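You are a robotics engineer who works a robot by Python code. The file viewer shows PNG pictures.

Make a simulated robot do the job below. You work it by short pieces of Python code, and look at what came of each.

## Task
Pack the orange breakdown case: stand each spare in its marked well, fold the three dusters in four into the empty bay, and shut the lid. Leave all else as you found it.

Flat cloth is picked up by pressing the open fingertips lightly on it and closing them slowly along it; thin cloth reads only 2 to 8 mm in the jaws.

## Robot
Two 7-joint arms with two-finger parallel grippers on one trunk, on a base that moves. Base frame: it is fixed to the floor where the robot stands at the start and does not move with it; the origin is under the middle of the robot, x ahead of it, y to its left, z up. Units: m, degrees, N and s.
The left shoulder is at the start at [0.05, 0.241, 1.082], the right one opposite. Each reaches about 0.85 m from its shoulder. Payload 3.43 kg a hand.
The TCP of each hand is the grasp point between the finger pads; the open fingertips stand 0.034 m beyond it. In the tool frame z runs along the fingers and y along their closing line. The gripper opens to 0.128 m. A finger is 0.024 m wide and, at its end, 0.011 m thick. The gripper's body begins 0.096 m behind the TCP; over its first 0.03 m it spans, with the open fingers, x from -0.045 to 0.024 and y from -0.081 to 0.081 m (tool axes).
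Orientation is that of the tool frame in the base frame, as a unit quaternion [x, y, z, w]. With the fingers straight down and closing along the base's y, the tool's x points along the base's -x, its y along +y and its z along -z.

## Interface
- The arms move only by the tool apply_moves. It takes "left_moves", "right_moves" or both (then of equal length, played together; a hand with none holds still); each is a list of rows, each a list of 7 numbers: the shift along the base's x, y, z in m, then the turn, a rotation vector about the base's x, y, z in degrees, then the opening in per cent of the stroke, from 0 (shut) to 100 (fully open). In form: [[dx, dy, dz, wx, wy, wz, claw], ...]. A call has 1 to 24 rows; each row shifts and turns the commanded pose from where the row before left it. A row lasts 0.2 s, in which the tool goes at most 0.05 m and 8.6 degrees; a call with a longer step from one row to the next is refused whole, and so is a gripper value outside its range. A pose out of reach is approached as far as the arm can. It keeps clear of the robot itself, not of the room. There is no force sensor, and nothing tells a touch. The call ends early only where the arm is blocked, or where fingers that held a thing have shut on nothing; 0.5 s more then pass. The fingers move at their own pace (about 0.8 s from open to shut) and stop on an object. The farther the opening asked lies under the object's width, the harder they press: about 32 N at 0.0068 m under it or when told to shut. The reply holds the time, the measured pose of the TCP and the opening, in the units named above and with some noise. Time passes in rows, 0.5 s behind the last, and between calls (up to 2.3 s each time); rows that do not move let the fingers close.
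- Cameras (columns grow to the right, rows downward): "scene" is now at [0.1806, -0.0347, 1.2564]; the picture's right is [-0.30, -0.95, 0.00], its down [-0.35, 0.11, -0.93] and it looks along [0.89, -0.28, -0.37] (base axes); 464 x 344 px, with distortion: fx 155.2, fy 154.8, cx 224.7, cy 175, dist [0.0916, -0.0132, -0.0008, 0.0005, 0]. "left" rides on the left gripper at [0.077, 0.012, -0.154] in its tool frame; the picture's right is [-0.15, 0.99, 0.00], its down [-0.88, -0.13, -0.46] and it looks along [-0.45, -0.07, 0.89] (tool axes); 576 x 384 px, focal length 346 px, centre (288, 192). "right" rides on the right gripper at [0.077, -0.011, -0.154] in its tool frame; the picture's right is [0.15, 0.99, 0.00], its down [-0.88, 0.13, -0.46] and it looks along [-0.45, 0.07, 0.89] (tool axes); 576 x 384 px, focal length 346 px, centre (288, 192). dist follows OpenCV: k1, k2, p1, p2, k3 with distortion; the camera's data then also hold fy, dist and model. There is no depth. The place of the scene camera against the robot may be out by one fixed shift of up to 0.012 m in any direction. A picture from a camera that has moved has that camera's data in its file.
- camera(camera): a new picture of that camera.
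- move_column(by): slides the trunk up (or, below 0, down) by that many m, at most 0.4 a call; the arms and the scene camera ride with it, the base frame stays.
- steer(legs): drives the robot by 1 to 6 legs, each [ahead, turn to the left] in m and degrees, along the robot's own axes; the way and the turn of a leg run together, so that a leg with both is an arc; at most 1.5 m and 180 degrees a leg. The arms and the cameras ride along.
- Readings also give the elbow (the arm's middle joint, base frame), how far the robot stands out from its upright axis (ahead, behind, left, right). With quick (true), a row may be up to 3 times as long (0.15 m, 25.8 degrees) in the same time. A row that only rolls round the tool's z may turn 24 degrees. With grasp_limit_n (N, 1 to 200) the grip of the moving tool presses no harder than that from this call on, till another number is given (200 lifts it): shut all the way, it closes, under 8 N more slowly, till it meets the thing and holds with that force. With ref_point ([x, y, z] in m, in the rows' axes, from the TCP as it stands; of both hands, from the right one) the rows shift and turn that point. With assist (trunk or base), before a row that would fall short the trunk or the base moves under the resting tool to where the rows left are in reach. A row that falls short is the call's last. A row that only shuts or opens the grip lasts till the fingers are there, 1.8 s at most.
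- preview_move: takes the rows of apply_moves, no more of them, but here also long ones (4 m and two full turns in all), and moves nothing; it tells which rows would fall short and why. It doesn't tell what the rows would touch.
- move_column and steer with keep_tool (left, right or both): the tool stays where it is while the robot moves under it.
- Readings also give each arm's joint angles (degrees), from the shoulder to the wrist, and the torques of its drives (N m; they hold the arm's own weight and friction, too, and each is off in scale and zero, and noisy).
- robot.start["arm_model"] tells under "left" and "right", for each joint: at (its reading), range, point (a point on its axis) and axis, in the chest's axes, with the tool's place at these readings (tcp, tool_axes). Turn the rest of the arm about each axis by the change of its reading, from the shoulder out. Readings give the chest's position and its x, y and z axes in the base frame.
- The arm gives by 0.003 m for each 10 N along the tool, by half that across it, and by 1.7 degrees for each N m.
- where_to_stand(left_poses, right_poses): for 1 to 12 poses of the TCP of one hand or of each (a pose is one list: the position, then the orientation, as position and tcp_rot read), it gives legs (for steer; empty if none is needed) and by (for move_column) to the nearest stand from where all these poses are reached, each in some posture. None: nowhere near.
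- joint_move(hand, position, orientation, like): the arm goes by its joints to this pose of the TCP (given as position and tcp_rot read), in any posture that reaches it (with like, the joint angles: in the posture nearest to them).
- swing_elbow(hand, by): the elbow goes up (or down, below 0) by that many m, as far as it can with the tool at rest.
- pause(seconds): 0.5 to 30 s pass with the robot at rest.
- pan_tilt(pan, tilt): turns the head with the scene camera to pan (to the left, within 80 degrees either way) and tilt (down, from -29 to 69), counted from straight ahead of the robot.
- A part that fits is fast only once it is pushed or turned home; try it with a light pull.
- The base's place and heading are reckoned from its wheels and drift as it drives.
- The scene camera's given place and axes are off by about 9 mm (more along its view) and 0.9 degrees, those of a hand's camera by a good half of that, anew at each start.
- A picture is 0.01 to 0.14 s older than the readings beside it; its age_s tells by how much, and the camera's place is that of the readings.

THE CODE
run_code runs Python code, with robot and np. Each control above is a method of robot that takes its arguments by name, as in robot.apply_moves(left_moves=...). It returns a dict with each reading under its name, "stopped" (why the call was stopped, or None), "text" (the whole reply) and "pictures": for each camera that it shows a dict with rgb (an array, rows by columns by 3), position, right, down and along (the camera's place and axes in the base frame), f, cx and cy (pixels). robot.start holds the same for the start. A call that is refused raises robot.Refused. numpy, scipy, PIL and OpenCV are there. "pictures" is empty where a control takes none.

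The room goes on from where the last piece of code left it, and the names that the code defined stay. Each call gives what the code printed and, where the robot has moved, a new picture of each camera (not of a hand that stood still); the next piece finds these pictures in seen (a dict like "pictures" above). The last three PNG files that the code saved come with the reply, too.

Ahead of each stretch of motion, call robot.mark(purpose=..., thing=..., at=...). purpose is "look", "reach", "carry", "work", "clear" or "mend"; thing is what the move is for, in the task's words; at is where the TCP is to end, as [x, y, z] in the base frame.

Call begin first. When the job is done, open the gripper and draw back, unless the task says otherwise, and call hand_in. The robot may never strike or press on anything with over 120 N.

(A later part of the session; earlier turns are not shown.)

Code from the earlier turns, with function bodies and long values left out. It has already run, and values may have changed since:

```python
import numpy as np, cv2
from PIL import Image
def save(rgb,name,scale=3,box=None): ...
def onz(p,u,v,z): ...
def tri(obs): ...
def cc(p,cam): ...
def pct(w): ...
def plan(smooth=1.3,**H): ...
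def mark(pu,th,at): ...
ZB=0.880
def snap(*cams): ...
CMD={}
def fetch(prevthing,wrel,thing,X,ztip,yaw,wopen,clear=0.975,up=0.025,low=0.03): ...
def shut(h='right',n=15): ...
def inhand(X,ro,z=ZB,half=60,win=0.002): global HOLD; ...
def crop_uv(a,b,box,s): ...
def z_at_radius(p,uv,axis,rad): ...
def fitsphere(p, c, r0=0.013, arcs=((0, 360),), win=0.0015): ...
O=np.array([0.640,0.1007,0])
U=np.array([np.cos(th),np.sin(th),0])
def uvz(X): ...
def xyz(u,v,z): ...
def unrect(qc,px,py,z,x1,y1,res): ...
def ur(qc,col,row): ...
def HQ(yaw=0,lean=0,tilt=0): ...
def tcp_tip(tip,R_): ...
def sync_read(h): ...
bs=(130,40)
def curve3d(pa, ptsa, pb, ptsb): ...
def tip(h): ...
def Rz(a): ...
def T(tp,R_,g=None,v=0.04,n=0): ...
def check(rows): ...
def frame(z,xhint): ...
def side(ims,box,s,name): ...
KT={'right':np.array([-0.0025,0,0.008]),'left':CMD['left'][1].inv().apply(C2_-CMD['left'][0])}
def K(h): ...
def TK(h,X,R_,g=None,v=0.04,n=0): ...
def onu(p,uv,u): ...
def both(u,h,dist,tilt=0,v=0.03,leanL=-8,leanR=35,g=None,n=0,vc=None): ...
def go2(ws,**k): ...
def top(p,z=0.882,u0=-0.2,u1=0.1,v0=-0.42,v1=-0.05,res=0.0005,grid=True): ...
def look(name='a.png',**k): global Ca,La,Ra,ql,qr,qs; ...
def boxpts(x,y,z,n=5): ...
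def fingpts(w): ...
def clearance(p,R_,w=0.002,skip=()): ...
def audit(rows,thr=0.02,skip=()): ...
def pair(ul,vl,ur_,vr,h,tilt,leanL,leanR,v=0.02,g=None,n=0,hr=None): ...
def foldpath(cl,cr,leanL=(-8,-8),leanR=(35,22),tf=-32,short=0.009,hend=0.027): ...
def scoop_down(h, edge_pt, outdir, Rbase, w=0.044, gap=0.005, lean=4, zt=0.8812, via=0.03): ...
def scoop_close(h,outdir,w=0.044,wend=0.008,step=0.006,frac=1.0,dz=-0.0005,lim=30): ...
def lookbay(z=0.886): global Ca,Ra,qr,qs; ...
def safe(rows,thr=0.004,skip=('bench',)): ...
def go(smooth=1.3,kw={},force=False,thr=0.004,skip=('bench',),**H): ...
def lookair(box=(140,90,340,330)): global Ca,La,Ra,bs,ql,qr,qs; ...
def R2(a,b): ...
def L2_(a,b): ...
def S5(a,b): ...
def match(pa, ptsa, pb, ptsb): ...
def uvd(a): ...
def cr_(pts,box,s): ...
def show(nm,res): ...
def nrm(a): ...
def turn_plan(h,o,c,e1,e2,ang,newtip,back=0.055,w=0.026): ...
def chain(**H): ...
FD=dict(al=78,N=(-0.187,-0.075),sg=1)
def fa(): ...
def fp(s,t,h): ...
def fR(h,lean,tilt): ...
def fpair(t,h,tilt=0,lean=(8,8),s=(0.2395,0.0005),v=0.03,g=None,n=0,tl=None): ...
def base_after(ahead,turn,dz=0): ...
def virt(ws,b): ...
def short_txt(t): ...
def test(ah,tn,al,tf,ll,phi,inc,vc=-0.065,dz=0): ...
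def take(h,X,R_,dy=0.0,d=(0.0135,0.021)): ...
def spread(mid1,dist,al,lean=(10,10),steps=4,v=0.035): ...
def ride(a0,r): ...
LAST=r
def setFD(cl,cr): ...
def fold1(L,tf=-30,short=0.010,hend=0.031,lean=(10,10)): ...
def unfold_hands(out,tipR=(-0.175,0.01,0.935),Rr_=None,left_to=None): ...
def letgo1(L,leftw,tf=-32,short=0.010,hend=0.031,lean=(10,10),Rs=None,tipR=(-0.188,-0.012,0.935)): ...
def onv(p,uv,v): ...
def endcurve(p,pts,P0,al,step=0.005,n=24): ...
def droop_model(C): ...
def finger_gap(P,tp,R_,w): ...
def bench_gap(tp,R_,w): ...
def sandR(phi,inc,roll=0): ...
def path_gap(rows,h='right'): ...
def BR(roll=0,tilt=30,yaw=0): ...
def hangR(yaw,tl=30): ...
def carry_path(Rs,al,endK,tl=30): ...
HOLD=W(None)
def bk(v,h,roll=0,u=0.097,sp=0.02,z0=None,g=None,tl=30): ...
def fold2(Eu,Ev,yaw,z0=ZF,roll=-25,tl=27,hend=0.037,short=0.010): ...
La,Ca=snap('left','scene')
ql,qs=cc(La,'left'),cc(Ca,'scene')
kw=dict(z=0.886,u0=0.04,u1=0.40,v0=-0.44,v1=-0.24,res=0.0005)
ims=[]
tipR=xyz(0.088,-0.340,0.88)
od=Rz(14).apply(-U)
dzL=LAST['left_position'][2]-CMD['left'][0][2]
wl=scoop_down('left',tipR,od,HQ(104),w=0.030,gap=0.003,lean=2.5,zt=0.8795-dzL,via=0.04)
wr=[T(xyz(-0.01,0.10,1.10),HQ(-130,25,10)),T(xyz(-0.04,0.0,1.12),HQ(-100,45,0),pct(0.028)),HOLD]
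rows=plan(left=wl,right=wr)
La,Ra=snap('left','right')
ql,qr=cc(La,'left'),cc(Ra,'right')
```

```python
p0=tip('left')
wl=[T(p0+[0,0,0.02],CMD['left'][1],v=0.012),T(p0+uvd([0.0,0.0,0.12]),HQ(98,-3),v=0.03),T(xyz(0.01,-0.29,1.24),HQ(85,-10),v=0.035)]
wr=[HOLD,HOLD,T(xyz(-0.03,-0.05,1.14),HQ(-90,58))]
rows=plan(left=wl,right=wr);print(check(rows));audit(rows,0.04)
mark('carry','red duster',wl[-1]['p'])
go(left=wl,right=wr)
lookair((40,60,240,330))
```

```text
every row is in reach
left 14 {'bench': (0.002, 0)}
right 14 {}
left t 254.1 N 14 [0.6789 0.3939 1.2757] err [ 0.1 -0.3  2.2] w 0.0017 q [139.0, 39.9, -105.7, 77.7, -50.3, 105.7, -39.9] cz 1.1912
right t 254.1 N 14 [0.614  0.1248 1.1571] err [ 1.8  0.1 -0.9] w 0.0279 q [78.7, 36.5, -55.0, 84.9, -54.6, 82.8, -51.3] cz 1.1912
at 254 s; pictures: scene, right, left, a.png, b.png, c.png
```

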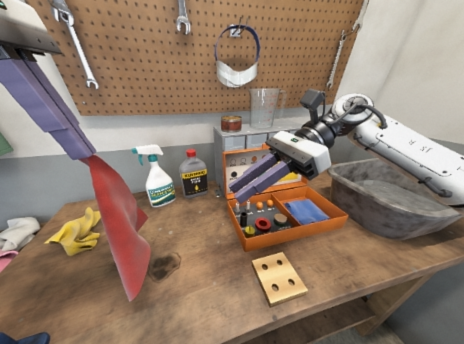

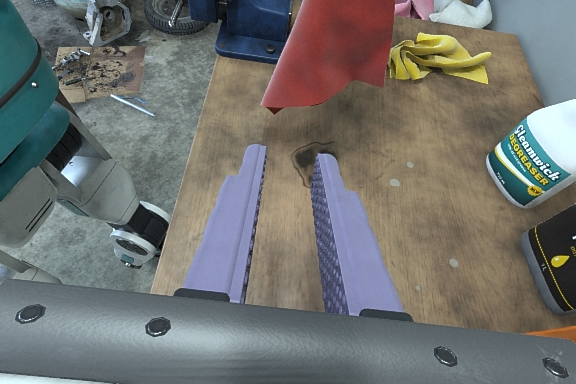

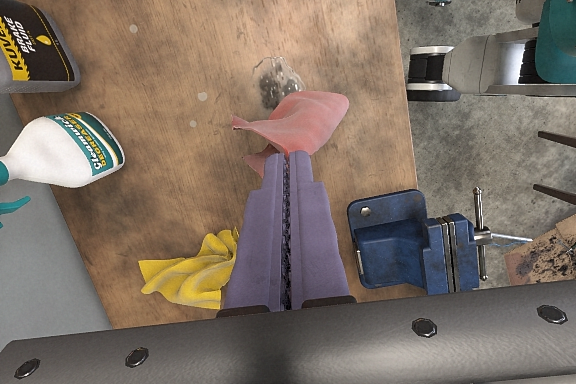

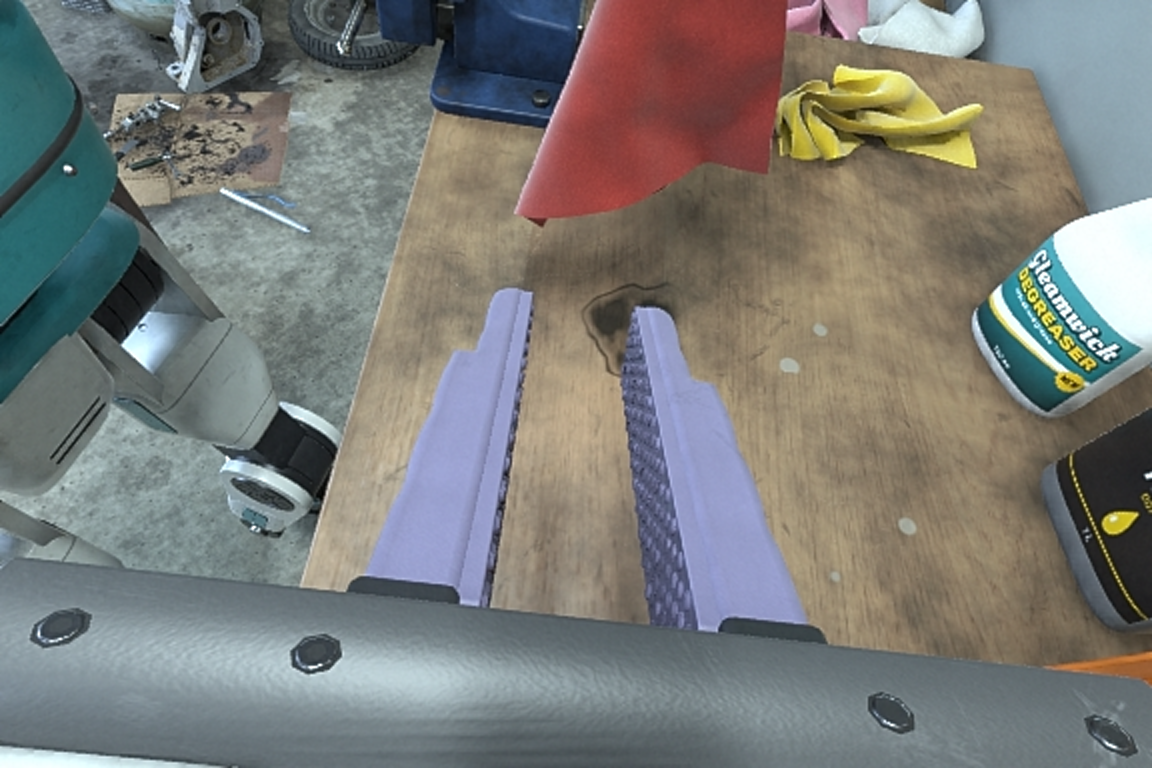

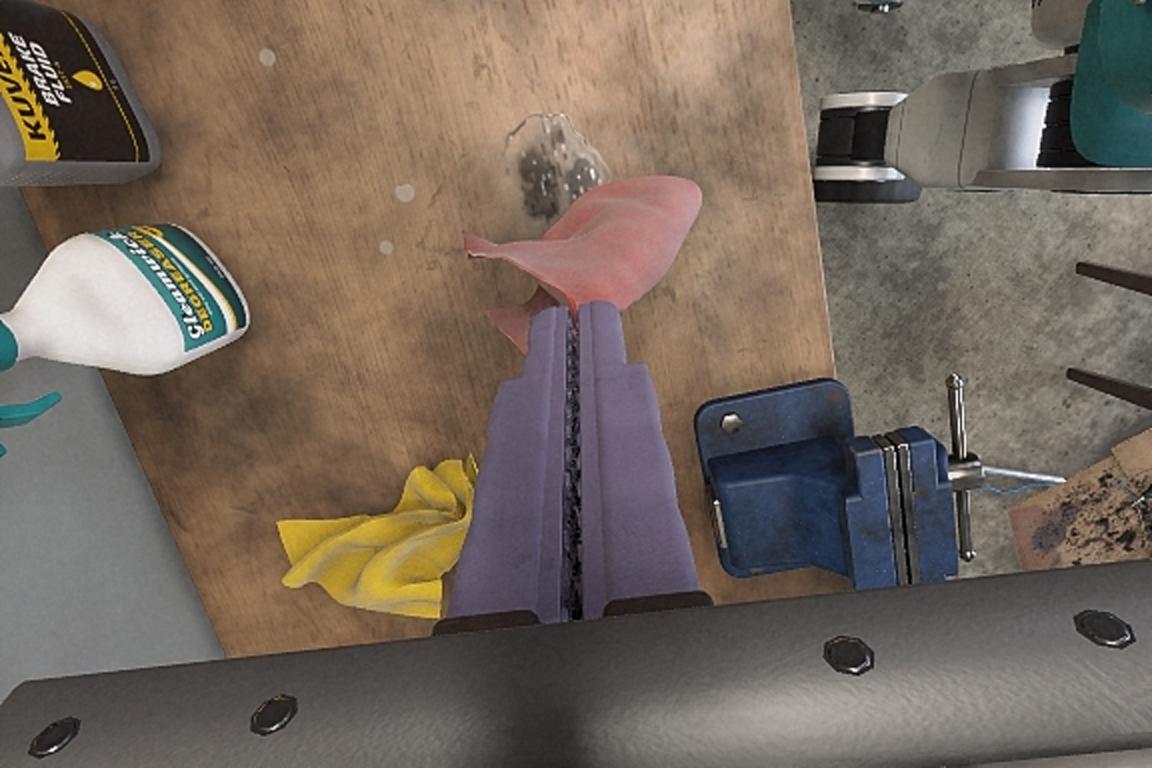

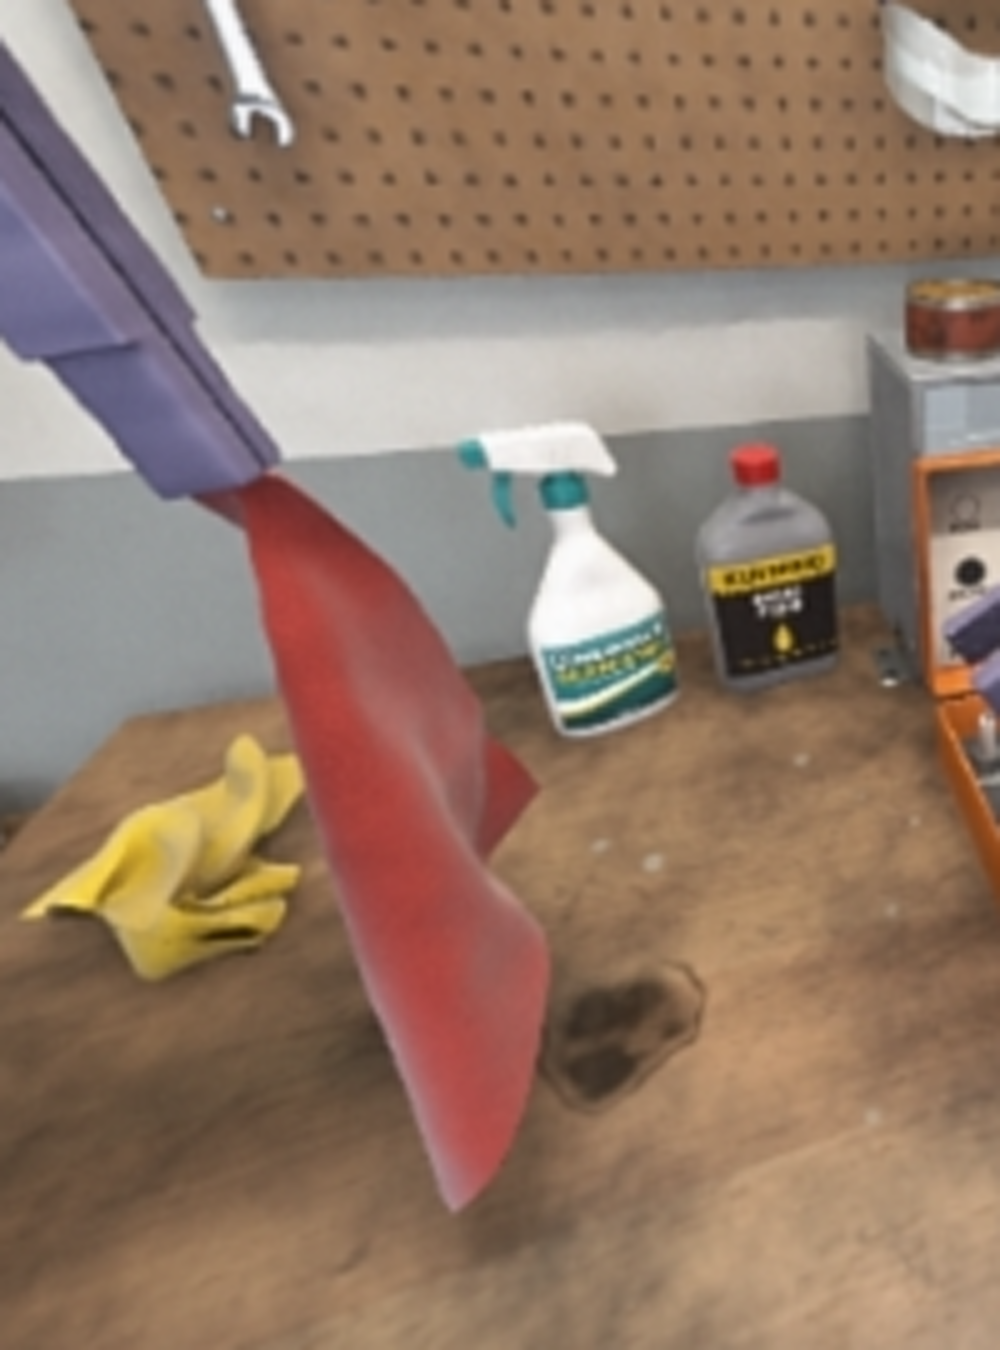

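```python
lookair((40,60,240,330));Ra1=Ra
print(Ra['age_s'] if 'age_s' in Ra else '')
save(La['rgb'],'b.png',6,(210,60,380,200));save(Ra['rgb'],'a.png',6,(240,0,410,130))
```

```text
0.034
at 257 s; pictures: c.png, b.png, a.png
```

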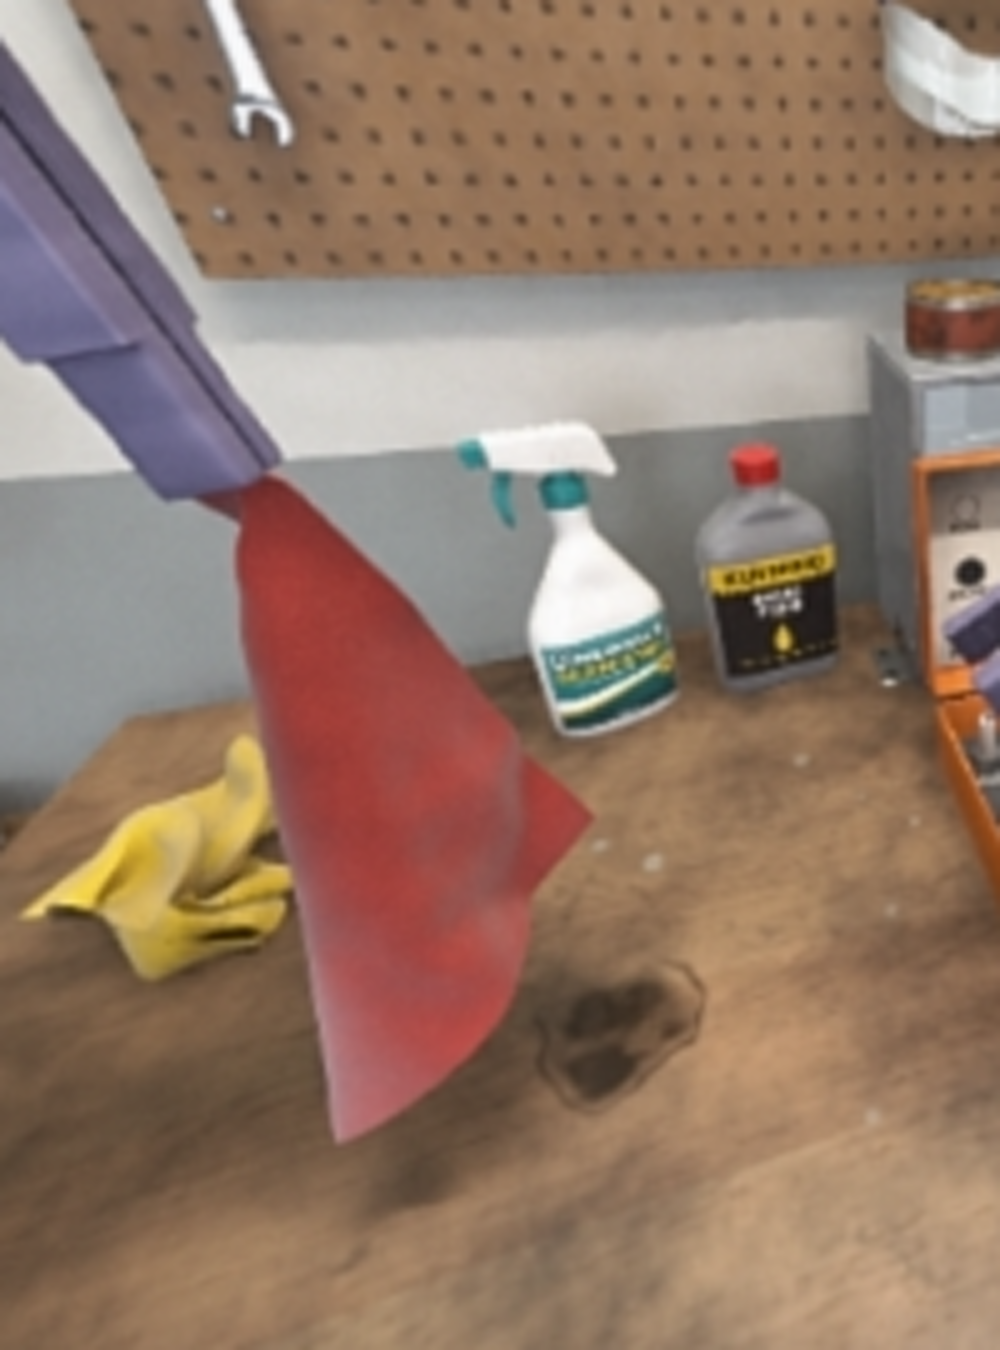

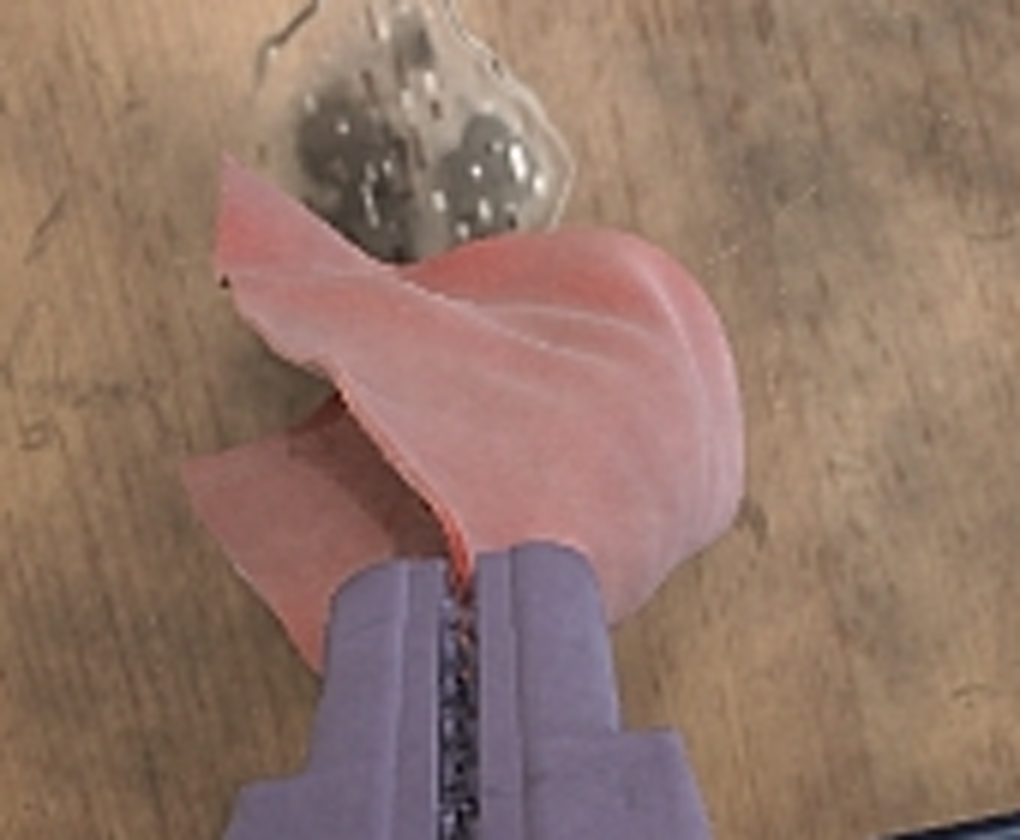

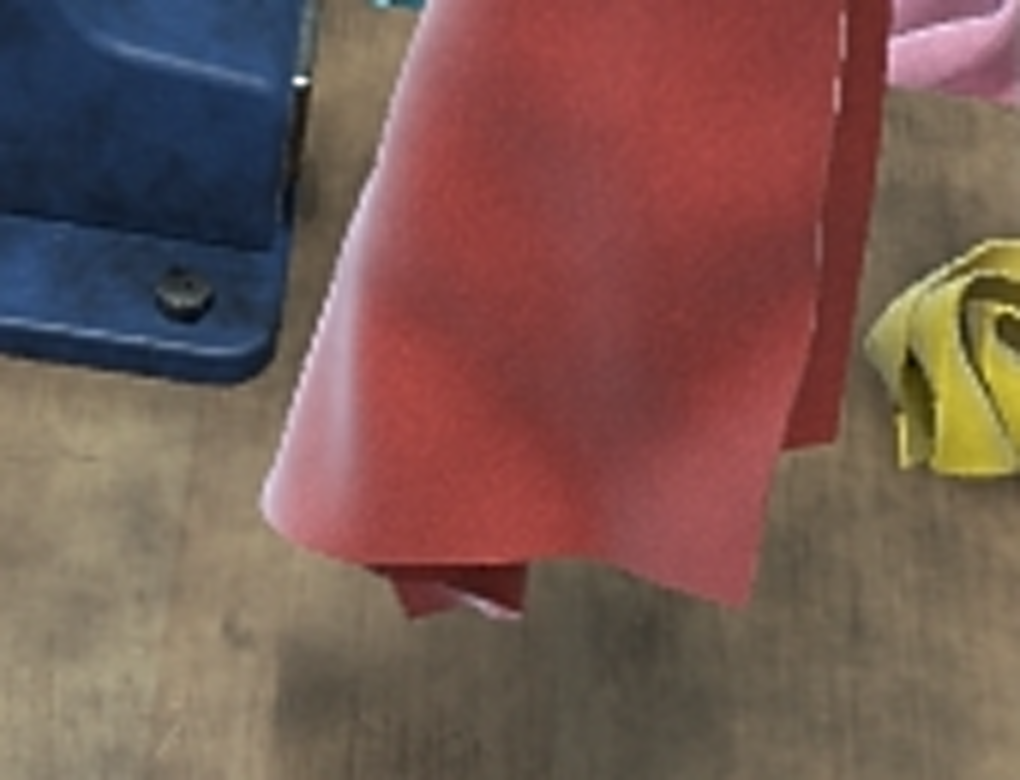

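```python
bL=(210,60,380,200);bR=(240,0,410,130)
def RL(a,b,sr=6,sl=6): X,e=tri([(qr,*crop_uv(*a,bR,sr)),(ql,*crop_uv(*b,bL,sl))]);print(np.round(uvz(X),4),round(e[0]*1000,1));return X
c=RL((747,607),(226,152));p2=RL((605,557),(395,265));p1=RL((812,330),(220,275));p3=RL((835,442),(183,460))
print(np.linalg.norm(c-tip('left')),np.linalg.norm(p3-tip('left')))
e2=nrm(p2-c);e1=nrm(p1-c);print(uvz(O+e2),uvz(O+e1),e1@e2)
Ra2,=snap('right');side([Ra,Ra2],bR,3,'a.png')
```

```text
[ 0.0554 -0.227   1.0329] 2.6
[ 0.0316 -0.2548  1.0148] 3.6
[ 0.0542 -0.248   1.0784] 2.0
[ 0.0783 -0.2819  1.0286] 1.2
0.22112489890915327 0.22234215796748572
[-0.5823 -0.6803 -0.4451] [-0.0228 -0.4191  0.9076] -0.10558359148372046
at 258 s; pictures: a.png
```

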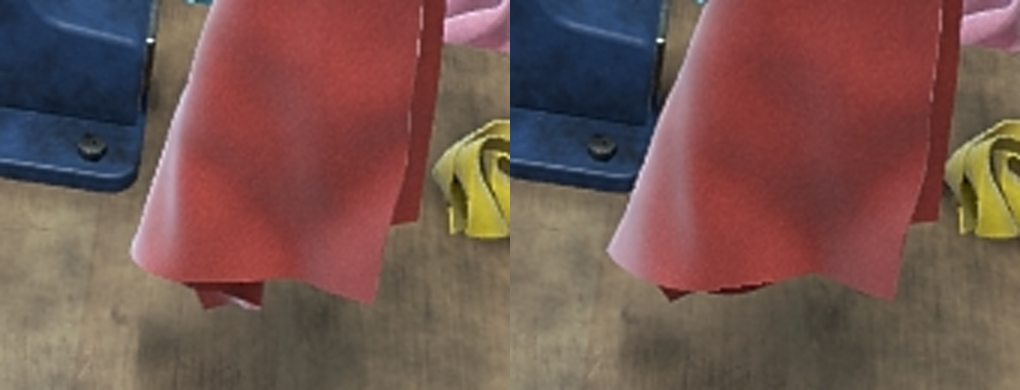

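```python
c=xyz(0.057,-0.228,1.034)
H_,cn,Ro=turn_plan('left','right',c,e1,nrm(uvd([-0.62,-0.68,-0.38])),-35,xyz(-0.01,-0.26,1.245),back=0.06,w=0.028)
H_['left'][0]['n']=7
print(uvz(cn),uvz(O+Ro.apply([0,0,1])))
rows=plan(**H_);print(check(rows));audit(rows,0.05)
mark('reach','red duster',tcp_tip(cn,Ro))
go(**H_)
```

```text
[-0.0071 -0.1823  1.039 ] [-0.1184 -0.9167 -0.3817]
every row is in reach
left 9 {}
right 9 {}
left t 260.3 N 9 [0.6604 0.3637 1.28  ] err [ 1.1 -1.2  1.5] w 0.0015 q [133.9, 33.9, -99.2, 72.7, -48.9, 111.3, -70.2] cz 1.1915
right t 260.3 N 9 [0.6578 0.2205 1.0782] err [ 1.5  0.1 -0.7] w 0.0279 q [70.5, 20.5, -59.9, 71.5, -53.7, 76.6, -51.5] cz 1.1915
at 260 s; pictures: scene, right, left
```

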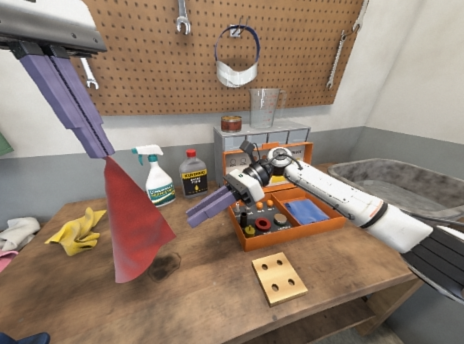

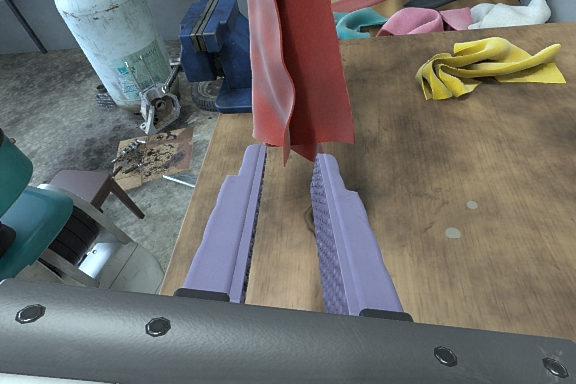

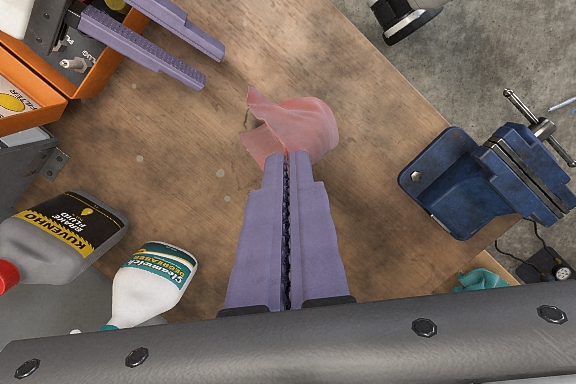

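```python
lookair((40,60,240,330));bR=(190,70,400,230);bL=(190,30,400,190)
save(Ra['rgb'],'a.png',5,bR);save(La['rgb'],'b.png',5,bL)
```

```text
at 262 s; pictures: c.png, a.png, b.png
```

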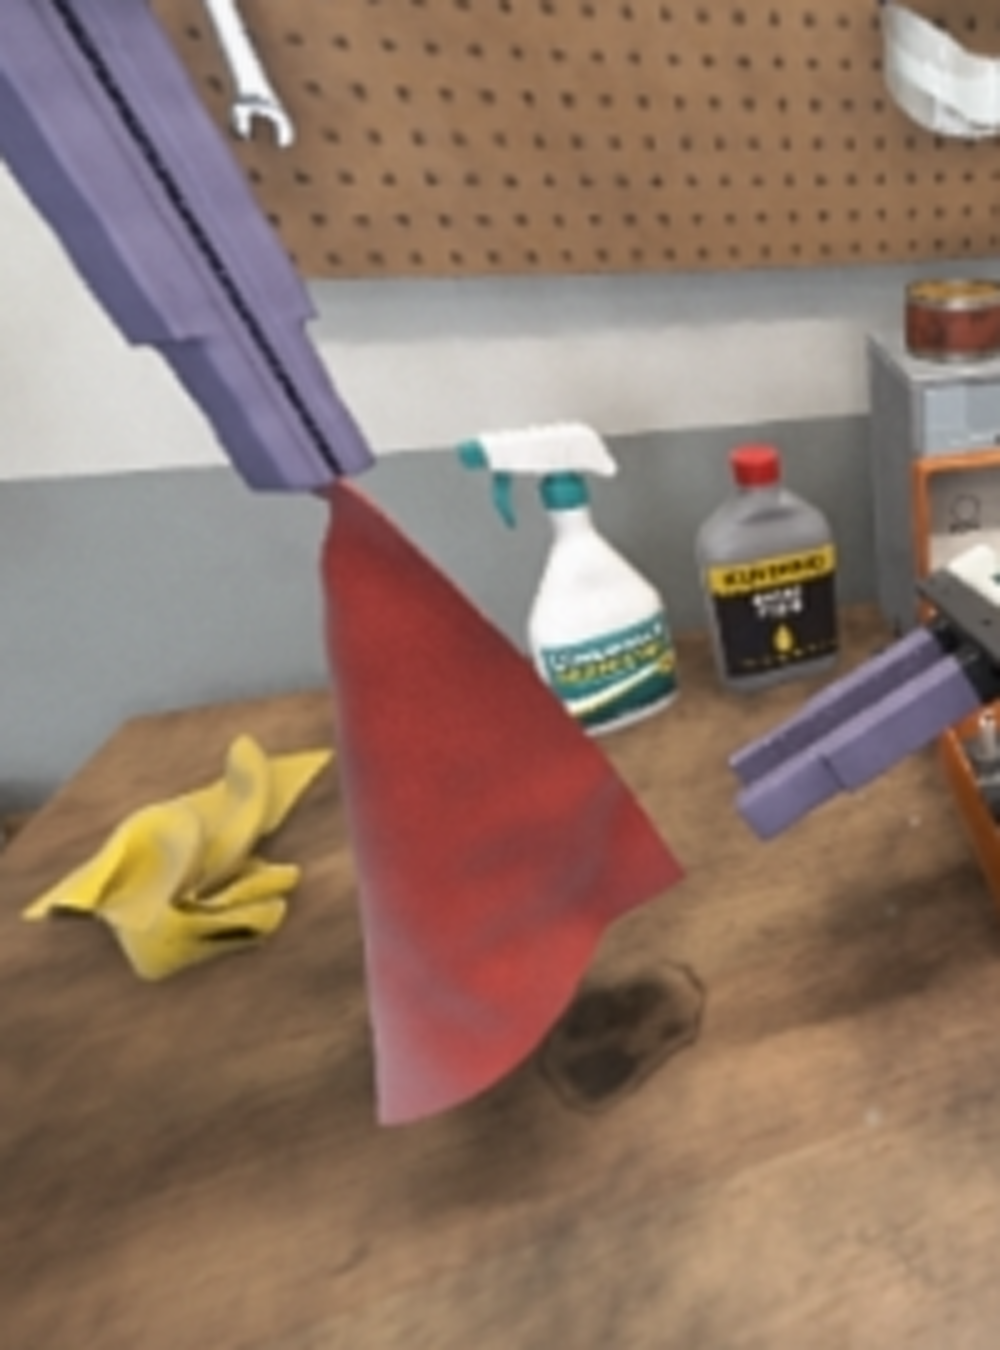

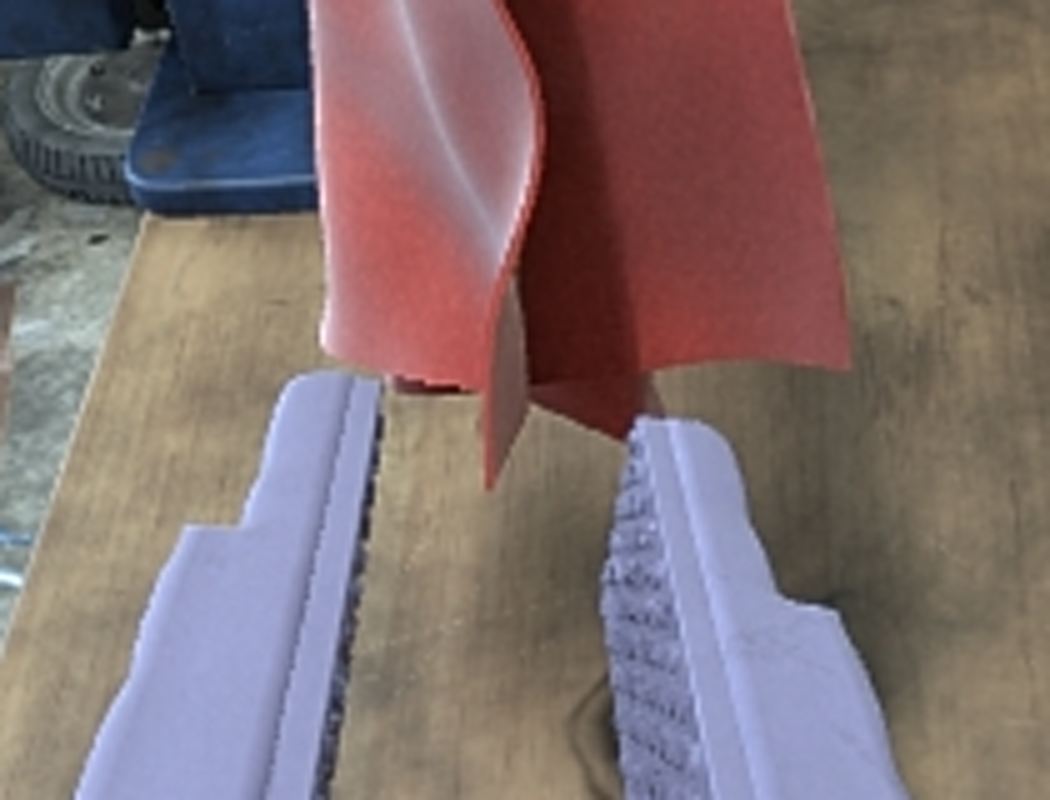

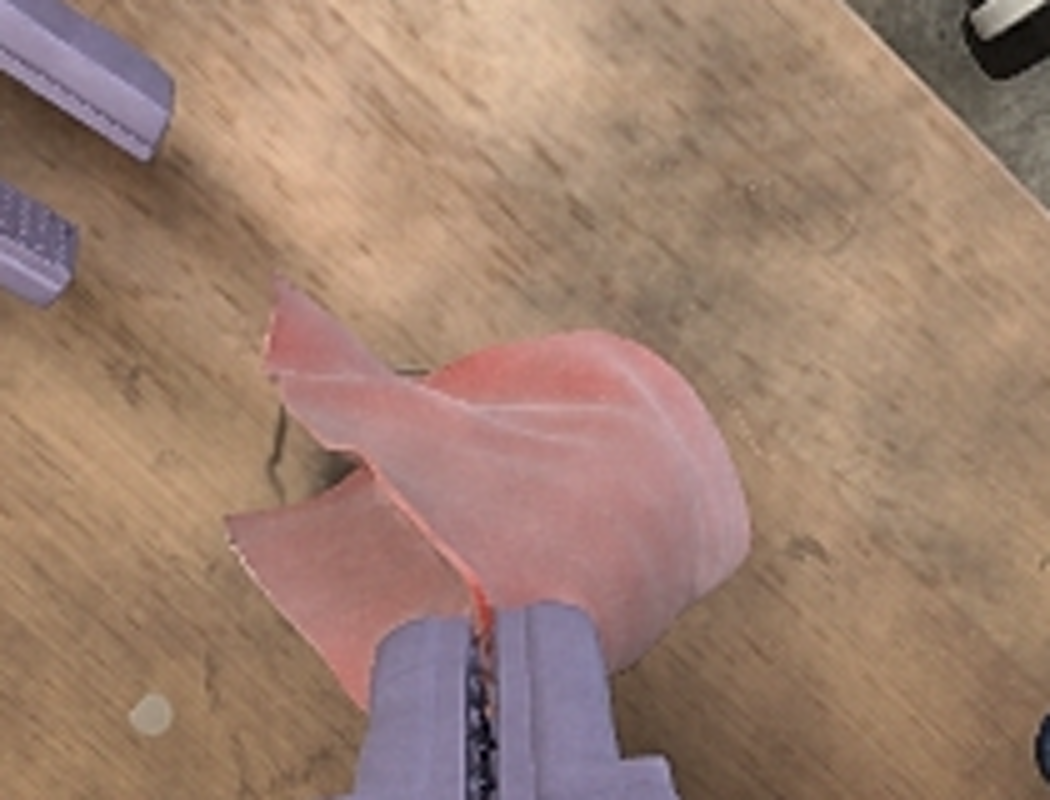

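```python
X=RL((490,490),(279,272),5,5)
X2,e=tri([(qr,*crop_uv(490,490,bR,5)),S5(685,874)]);print(uvz(X2),e)
save(Ca['rgb'],'c.png',16,(80,135,140,185))
print(np.linalg.norm(X-tip('left')), Ro.inv().apply(X-tip('right')))
```

```text
[-0.0053 -0.1823  1.0323] 2.0
[-0.0042 -0.1837  1.0304] [0.0009114764273547999, 0.000911476427355048]
0.2265096030466211 [-0.0191  0.0033  0.0414]
at 262 s; pictures: c.png
```

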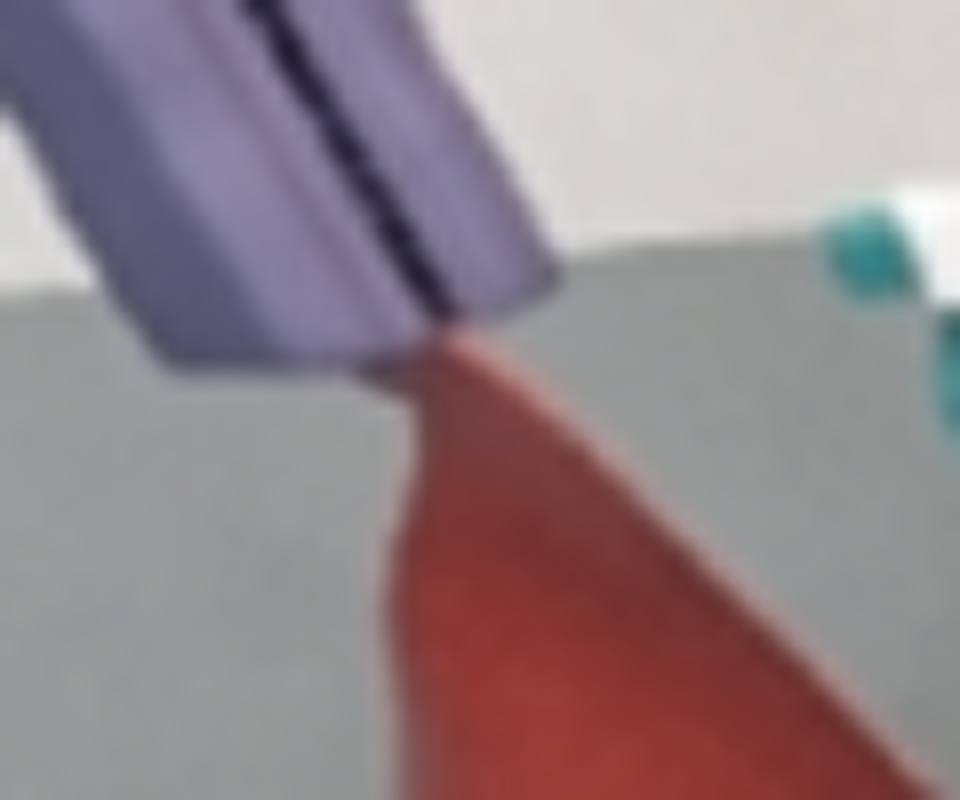

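```python
take('right',(X+X2)/2,Ro,dy=0.0005)
KT['left']=np.array([-0.003,0,0.0316])
FD.update(sg=1,al=48,N=(-0.184,-0.063))
wl,wr=spread(fp(0.12,0.053,0.285),0.235,48)
rows=plan(left=wl,right=wr);print(check(rows));audit(rows,0.05)
mark('work','red duster',wr[-1]['p'])
go(left=wl,right=wr)
lookair((100,100,340,344))
```

```text
right t 263.3 N 5 [0.6589 0.2767 1.0474] err [ 1.5  0.4 -0.8] w 0.0279 q [67.8, 15.3, -62.7, 72.2, -57.3, 70.1, -50.8] cz 1.1915
right t 264.0 N 1 [0.6588 0.2766 1.0471] err [ 1.4  0.3 -1.1] w 0.0019 q [67.4, 15.4, -62.5, 72.3, -57.1, 69.9, -51.3] cz 1.1915
every row is in reach
left 11 {}
right 11 {}
left t 266.8 N 11 [0.6886 0.2805 1.1979] err [ 0.9 -0.6  1.3] w 0.0015 q [123.2, 23.4, -100.9, 67.6, -52.7, 101.9, -77.7] cz 1.1916
right t 266.8 N 11 [0.5071 0.1471 1.1794] err [ 1.7  0.4 -0.7] w 0.0019 q [114.7, 29.8, -75.3, 107.8, -64.9, 98.8, 29.5] cz 1.1916
at 267 s; pictures: scene, right, left, a.png, b.png, c.png
```

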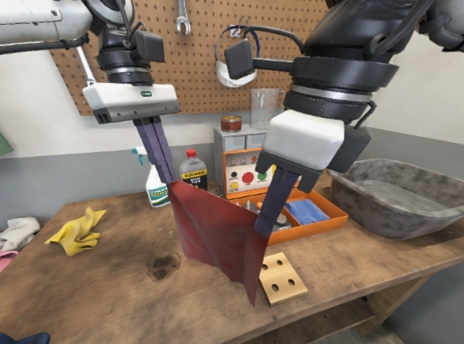

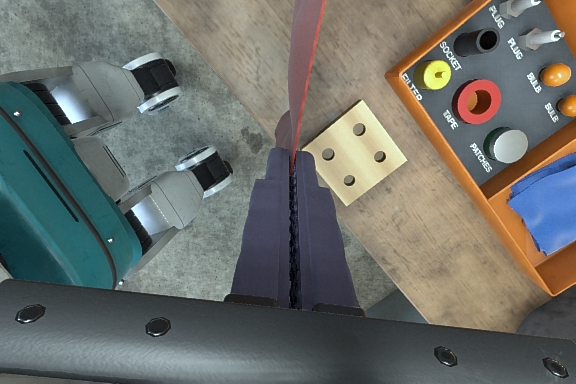

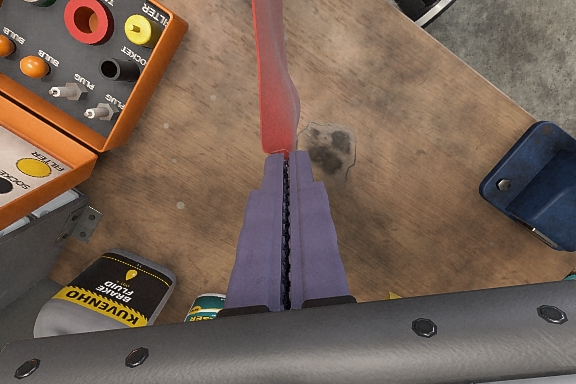

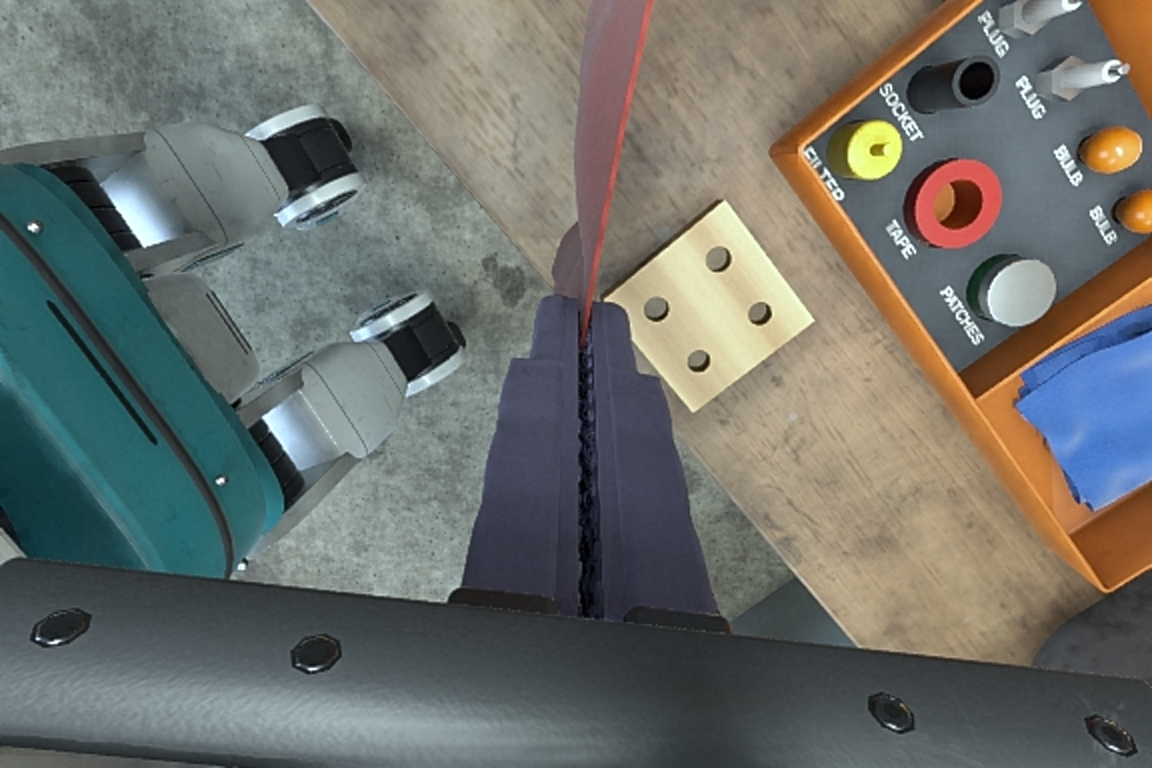

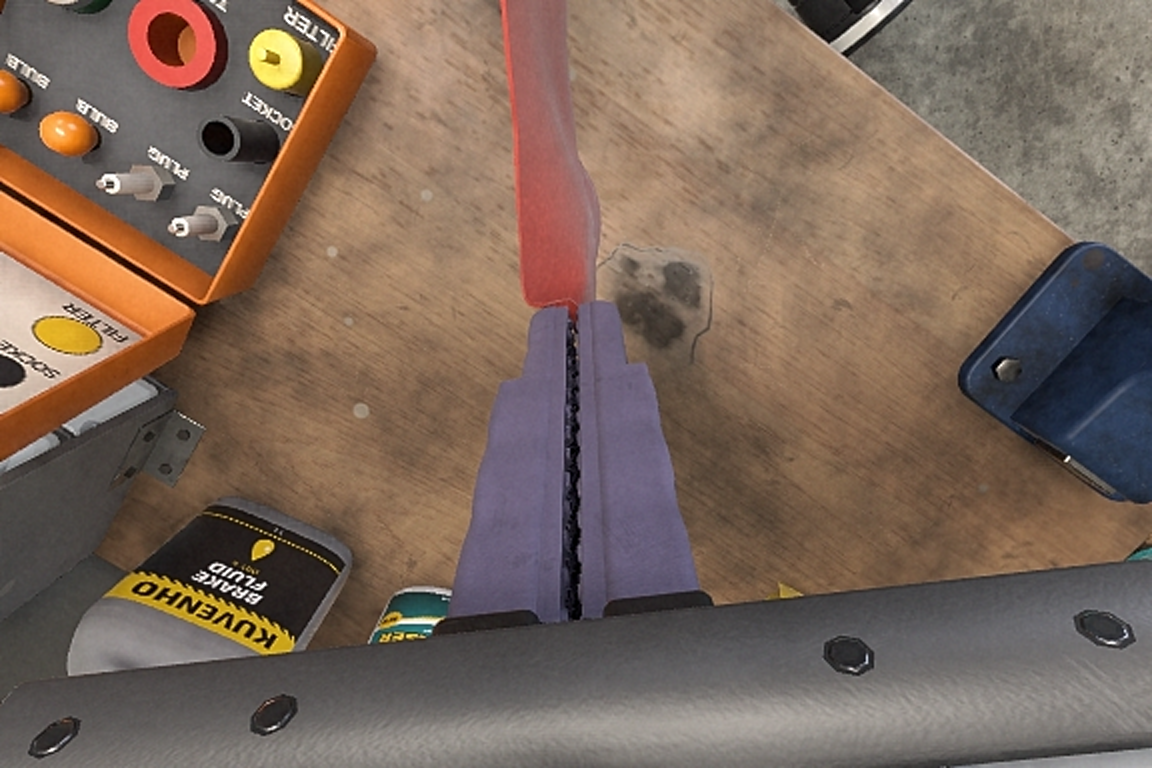

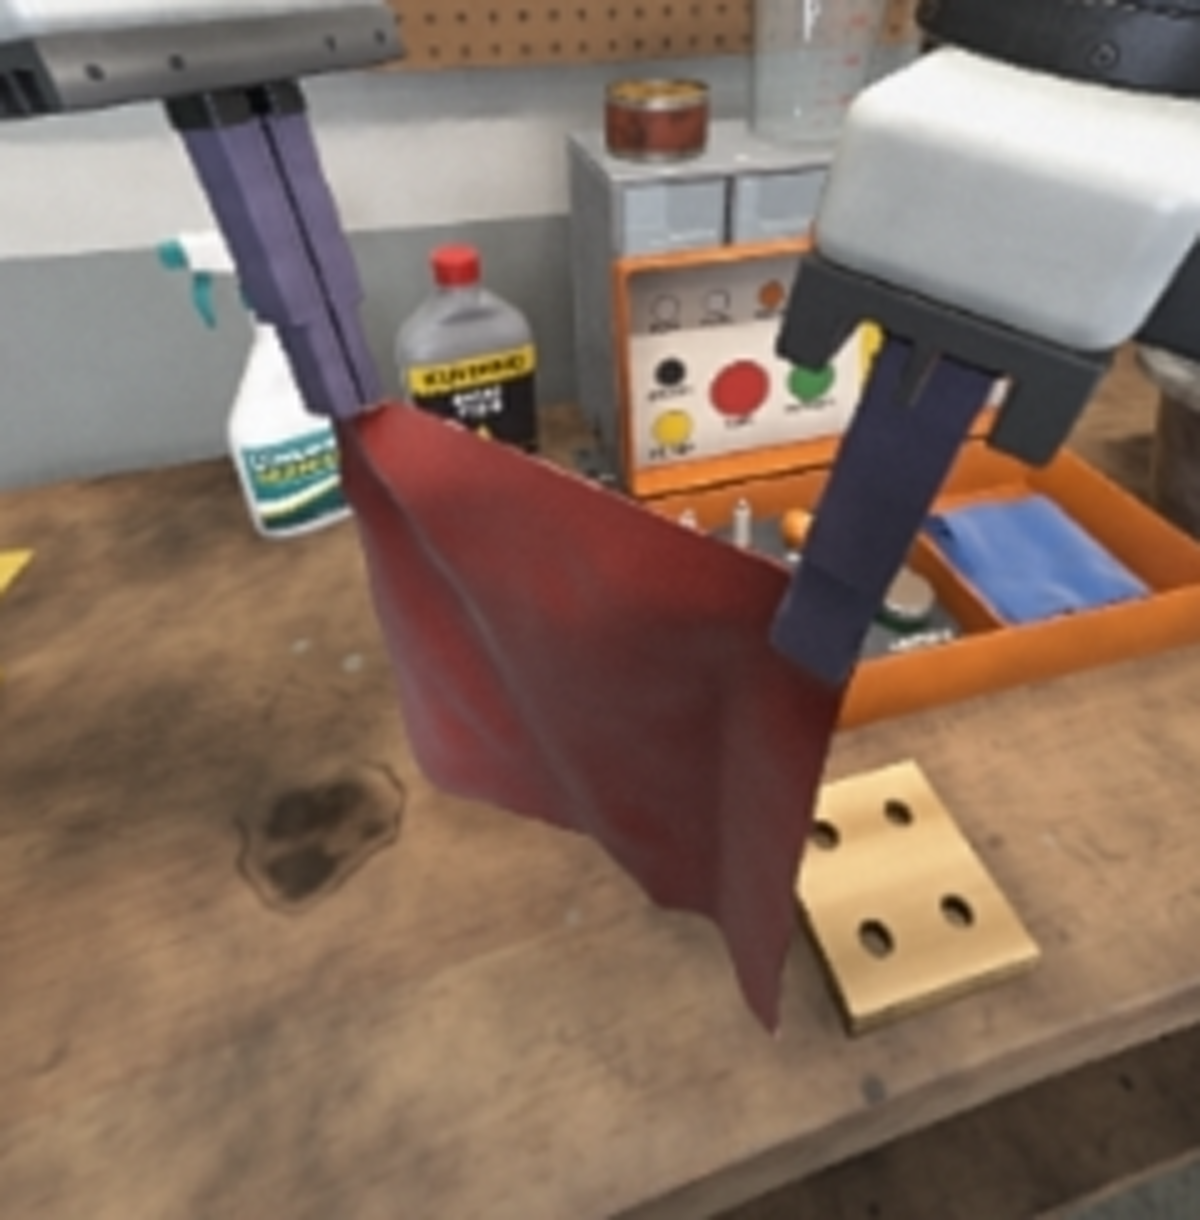

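```python
lookair((100,100,340,344));save(Ca['rgb'],'c.png',8,(160,170,290,320));save(Ra['rgb'],'a.png',6,(240,60,350,190));save(La['rgb'],'b.png',4,(220,0,350,190))
def sth(X): a,f=fa();d=X-xyz(*FD['N'],ZB);return np.round([d@a,d@f,d[2]],3)
for q in [(775,1035),(715,920),(660,905),(590,835),(440,790)]:
    print(q,[sth(onz(qs,*crop_uv(*q,bs,5),z)) for z in (0.92,0.93,0.94)])
```

```text
(775, 1035) [array([0.011, 0.045, 0.04 ]), array([0.01 , 0.041, 0.05 ]), array([0.009, 0.037, 0.06 ])]
(715, 920) [array([0.051, 0.071, 0.04 ]), array([0.05 , 0.066, 0.05 ]), array([0.048, 0.061, 0.06 ])]
(660, 905) [array([0.077, 0.062, 0.04 ]), array([0.075, 0.057, 0.05 ]), array([0.072, 0.053, 0.06 ])]
(590, 835) [array([0.125, 0.071, 0.04 ]), array([0.122, 0.066, 0.05 ]), array([0.118, 0.062, 0.06 ])]
(440, 790) [array([0.211, 0.048, 0.04 ]), array([0.206, 0.044, 0.05 ]), array([0.2  , 0.039, 0.06 ])]
at 269 s; pictures: c.png, a.png, b.png
```

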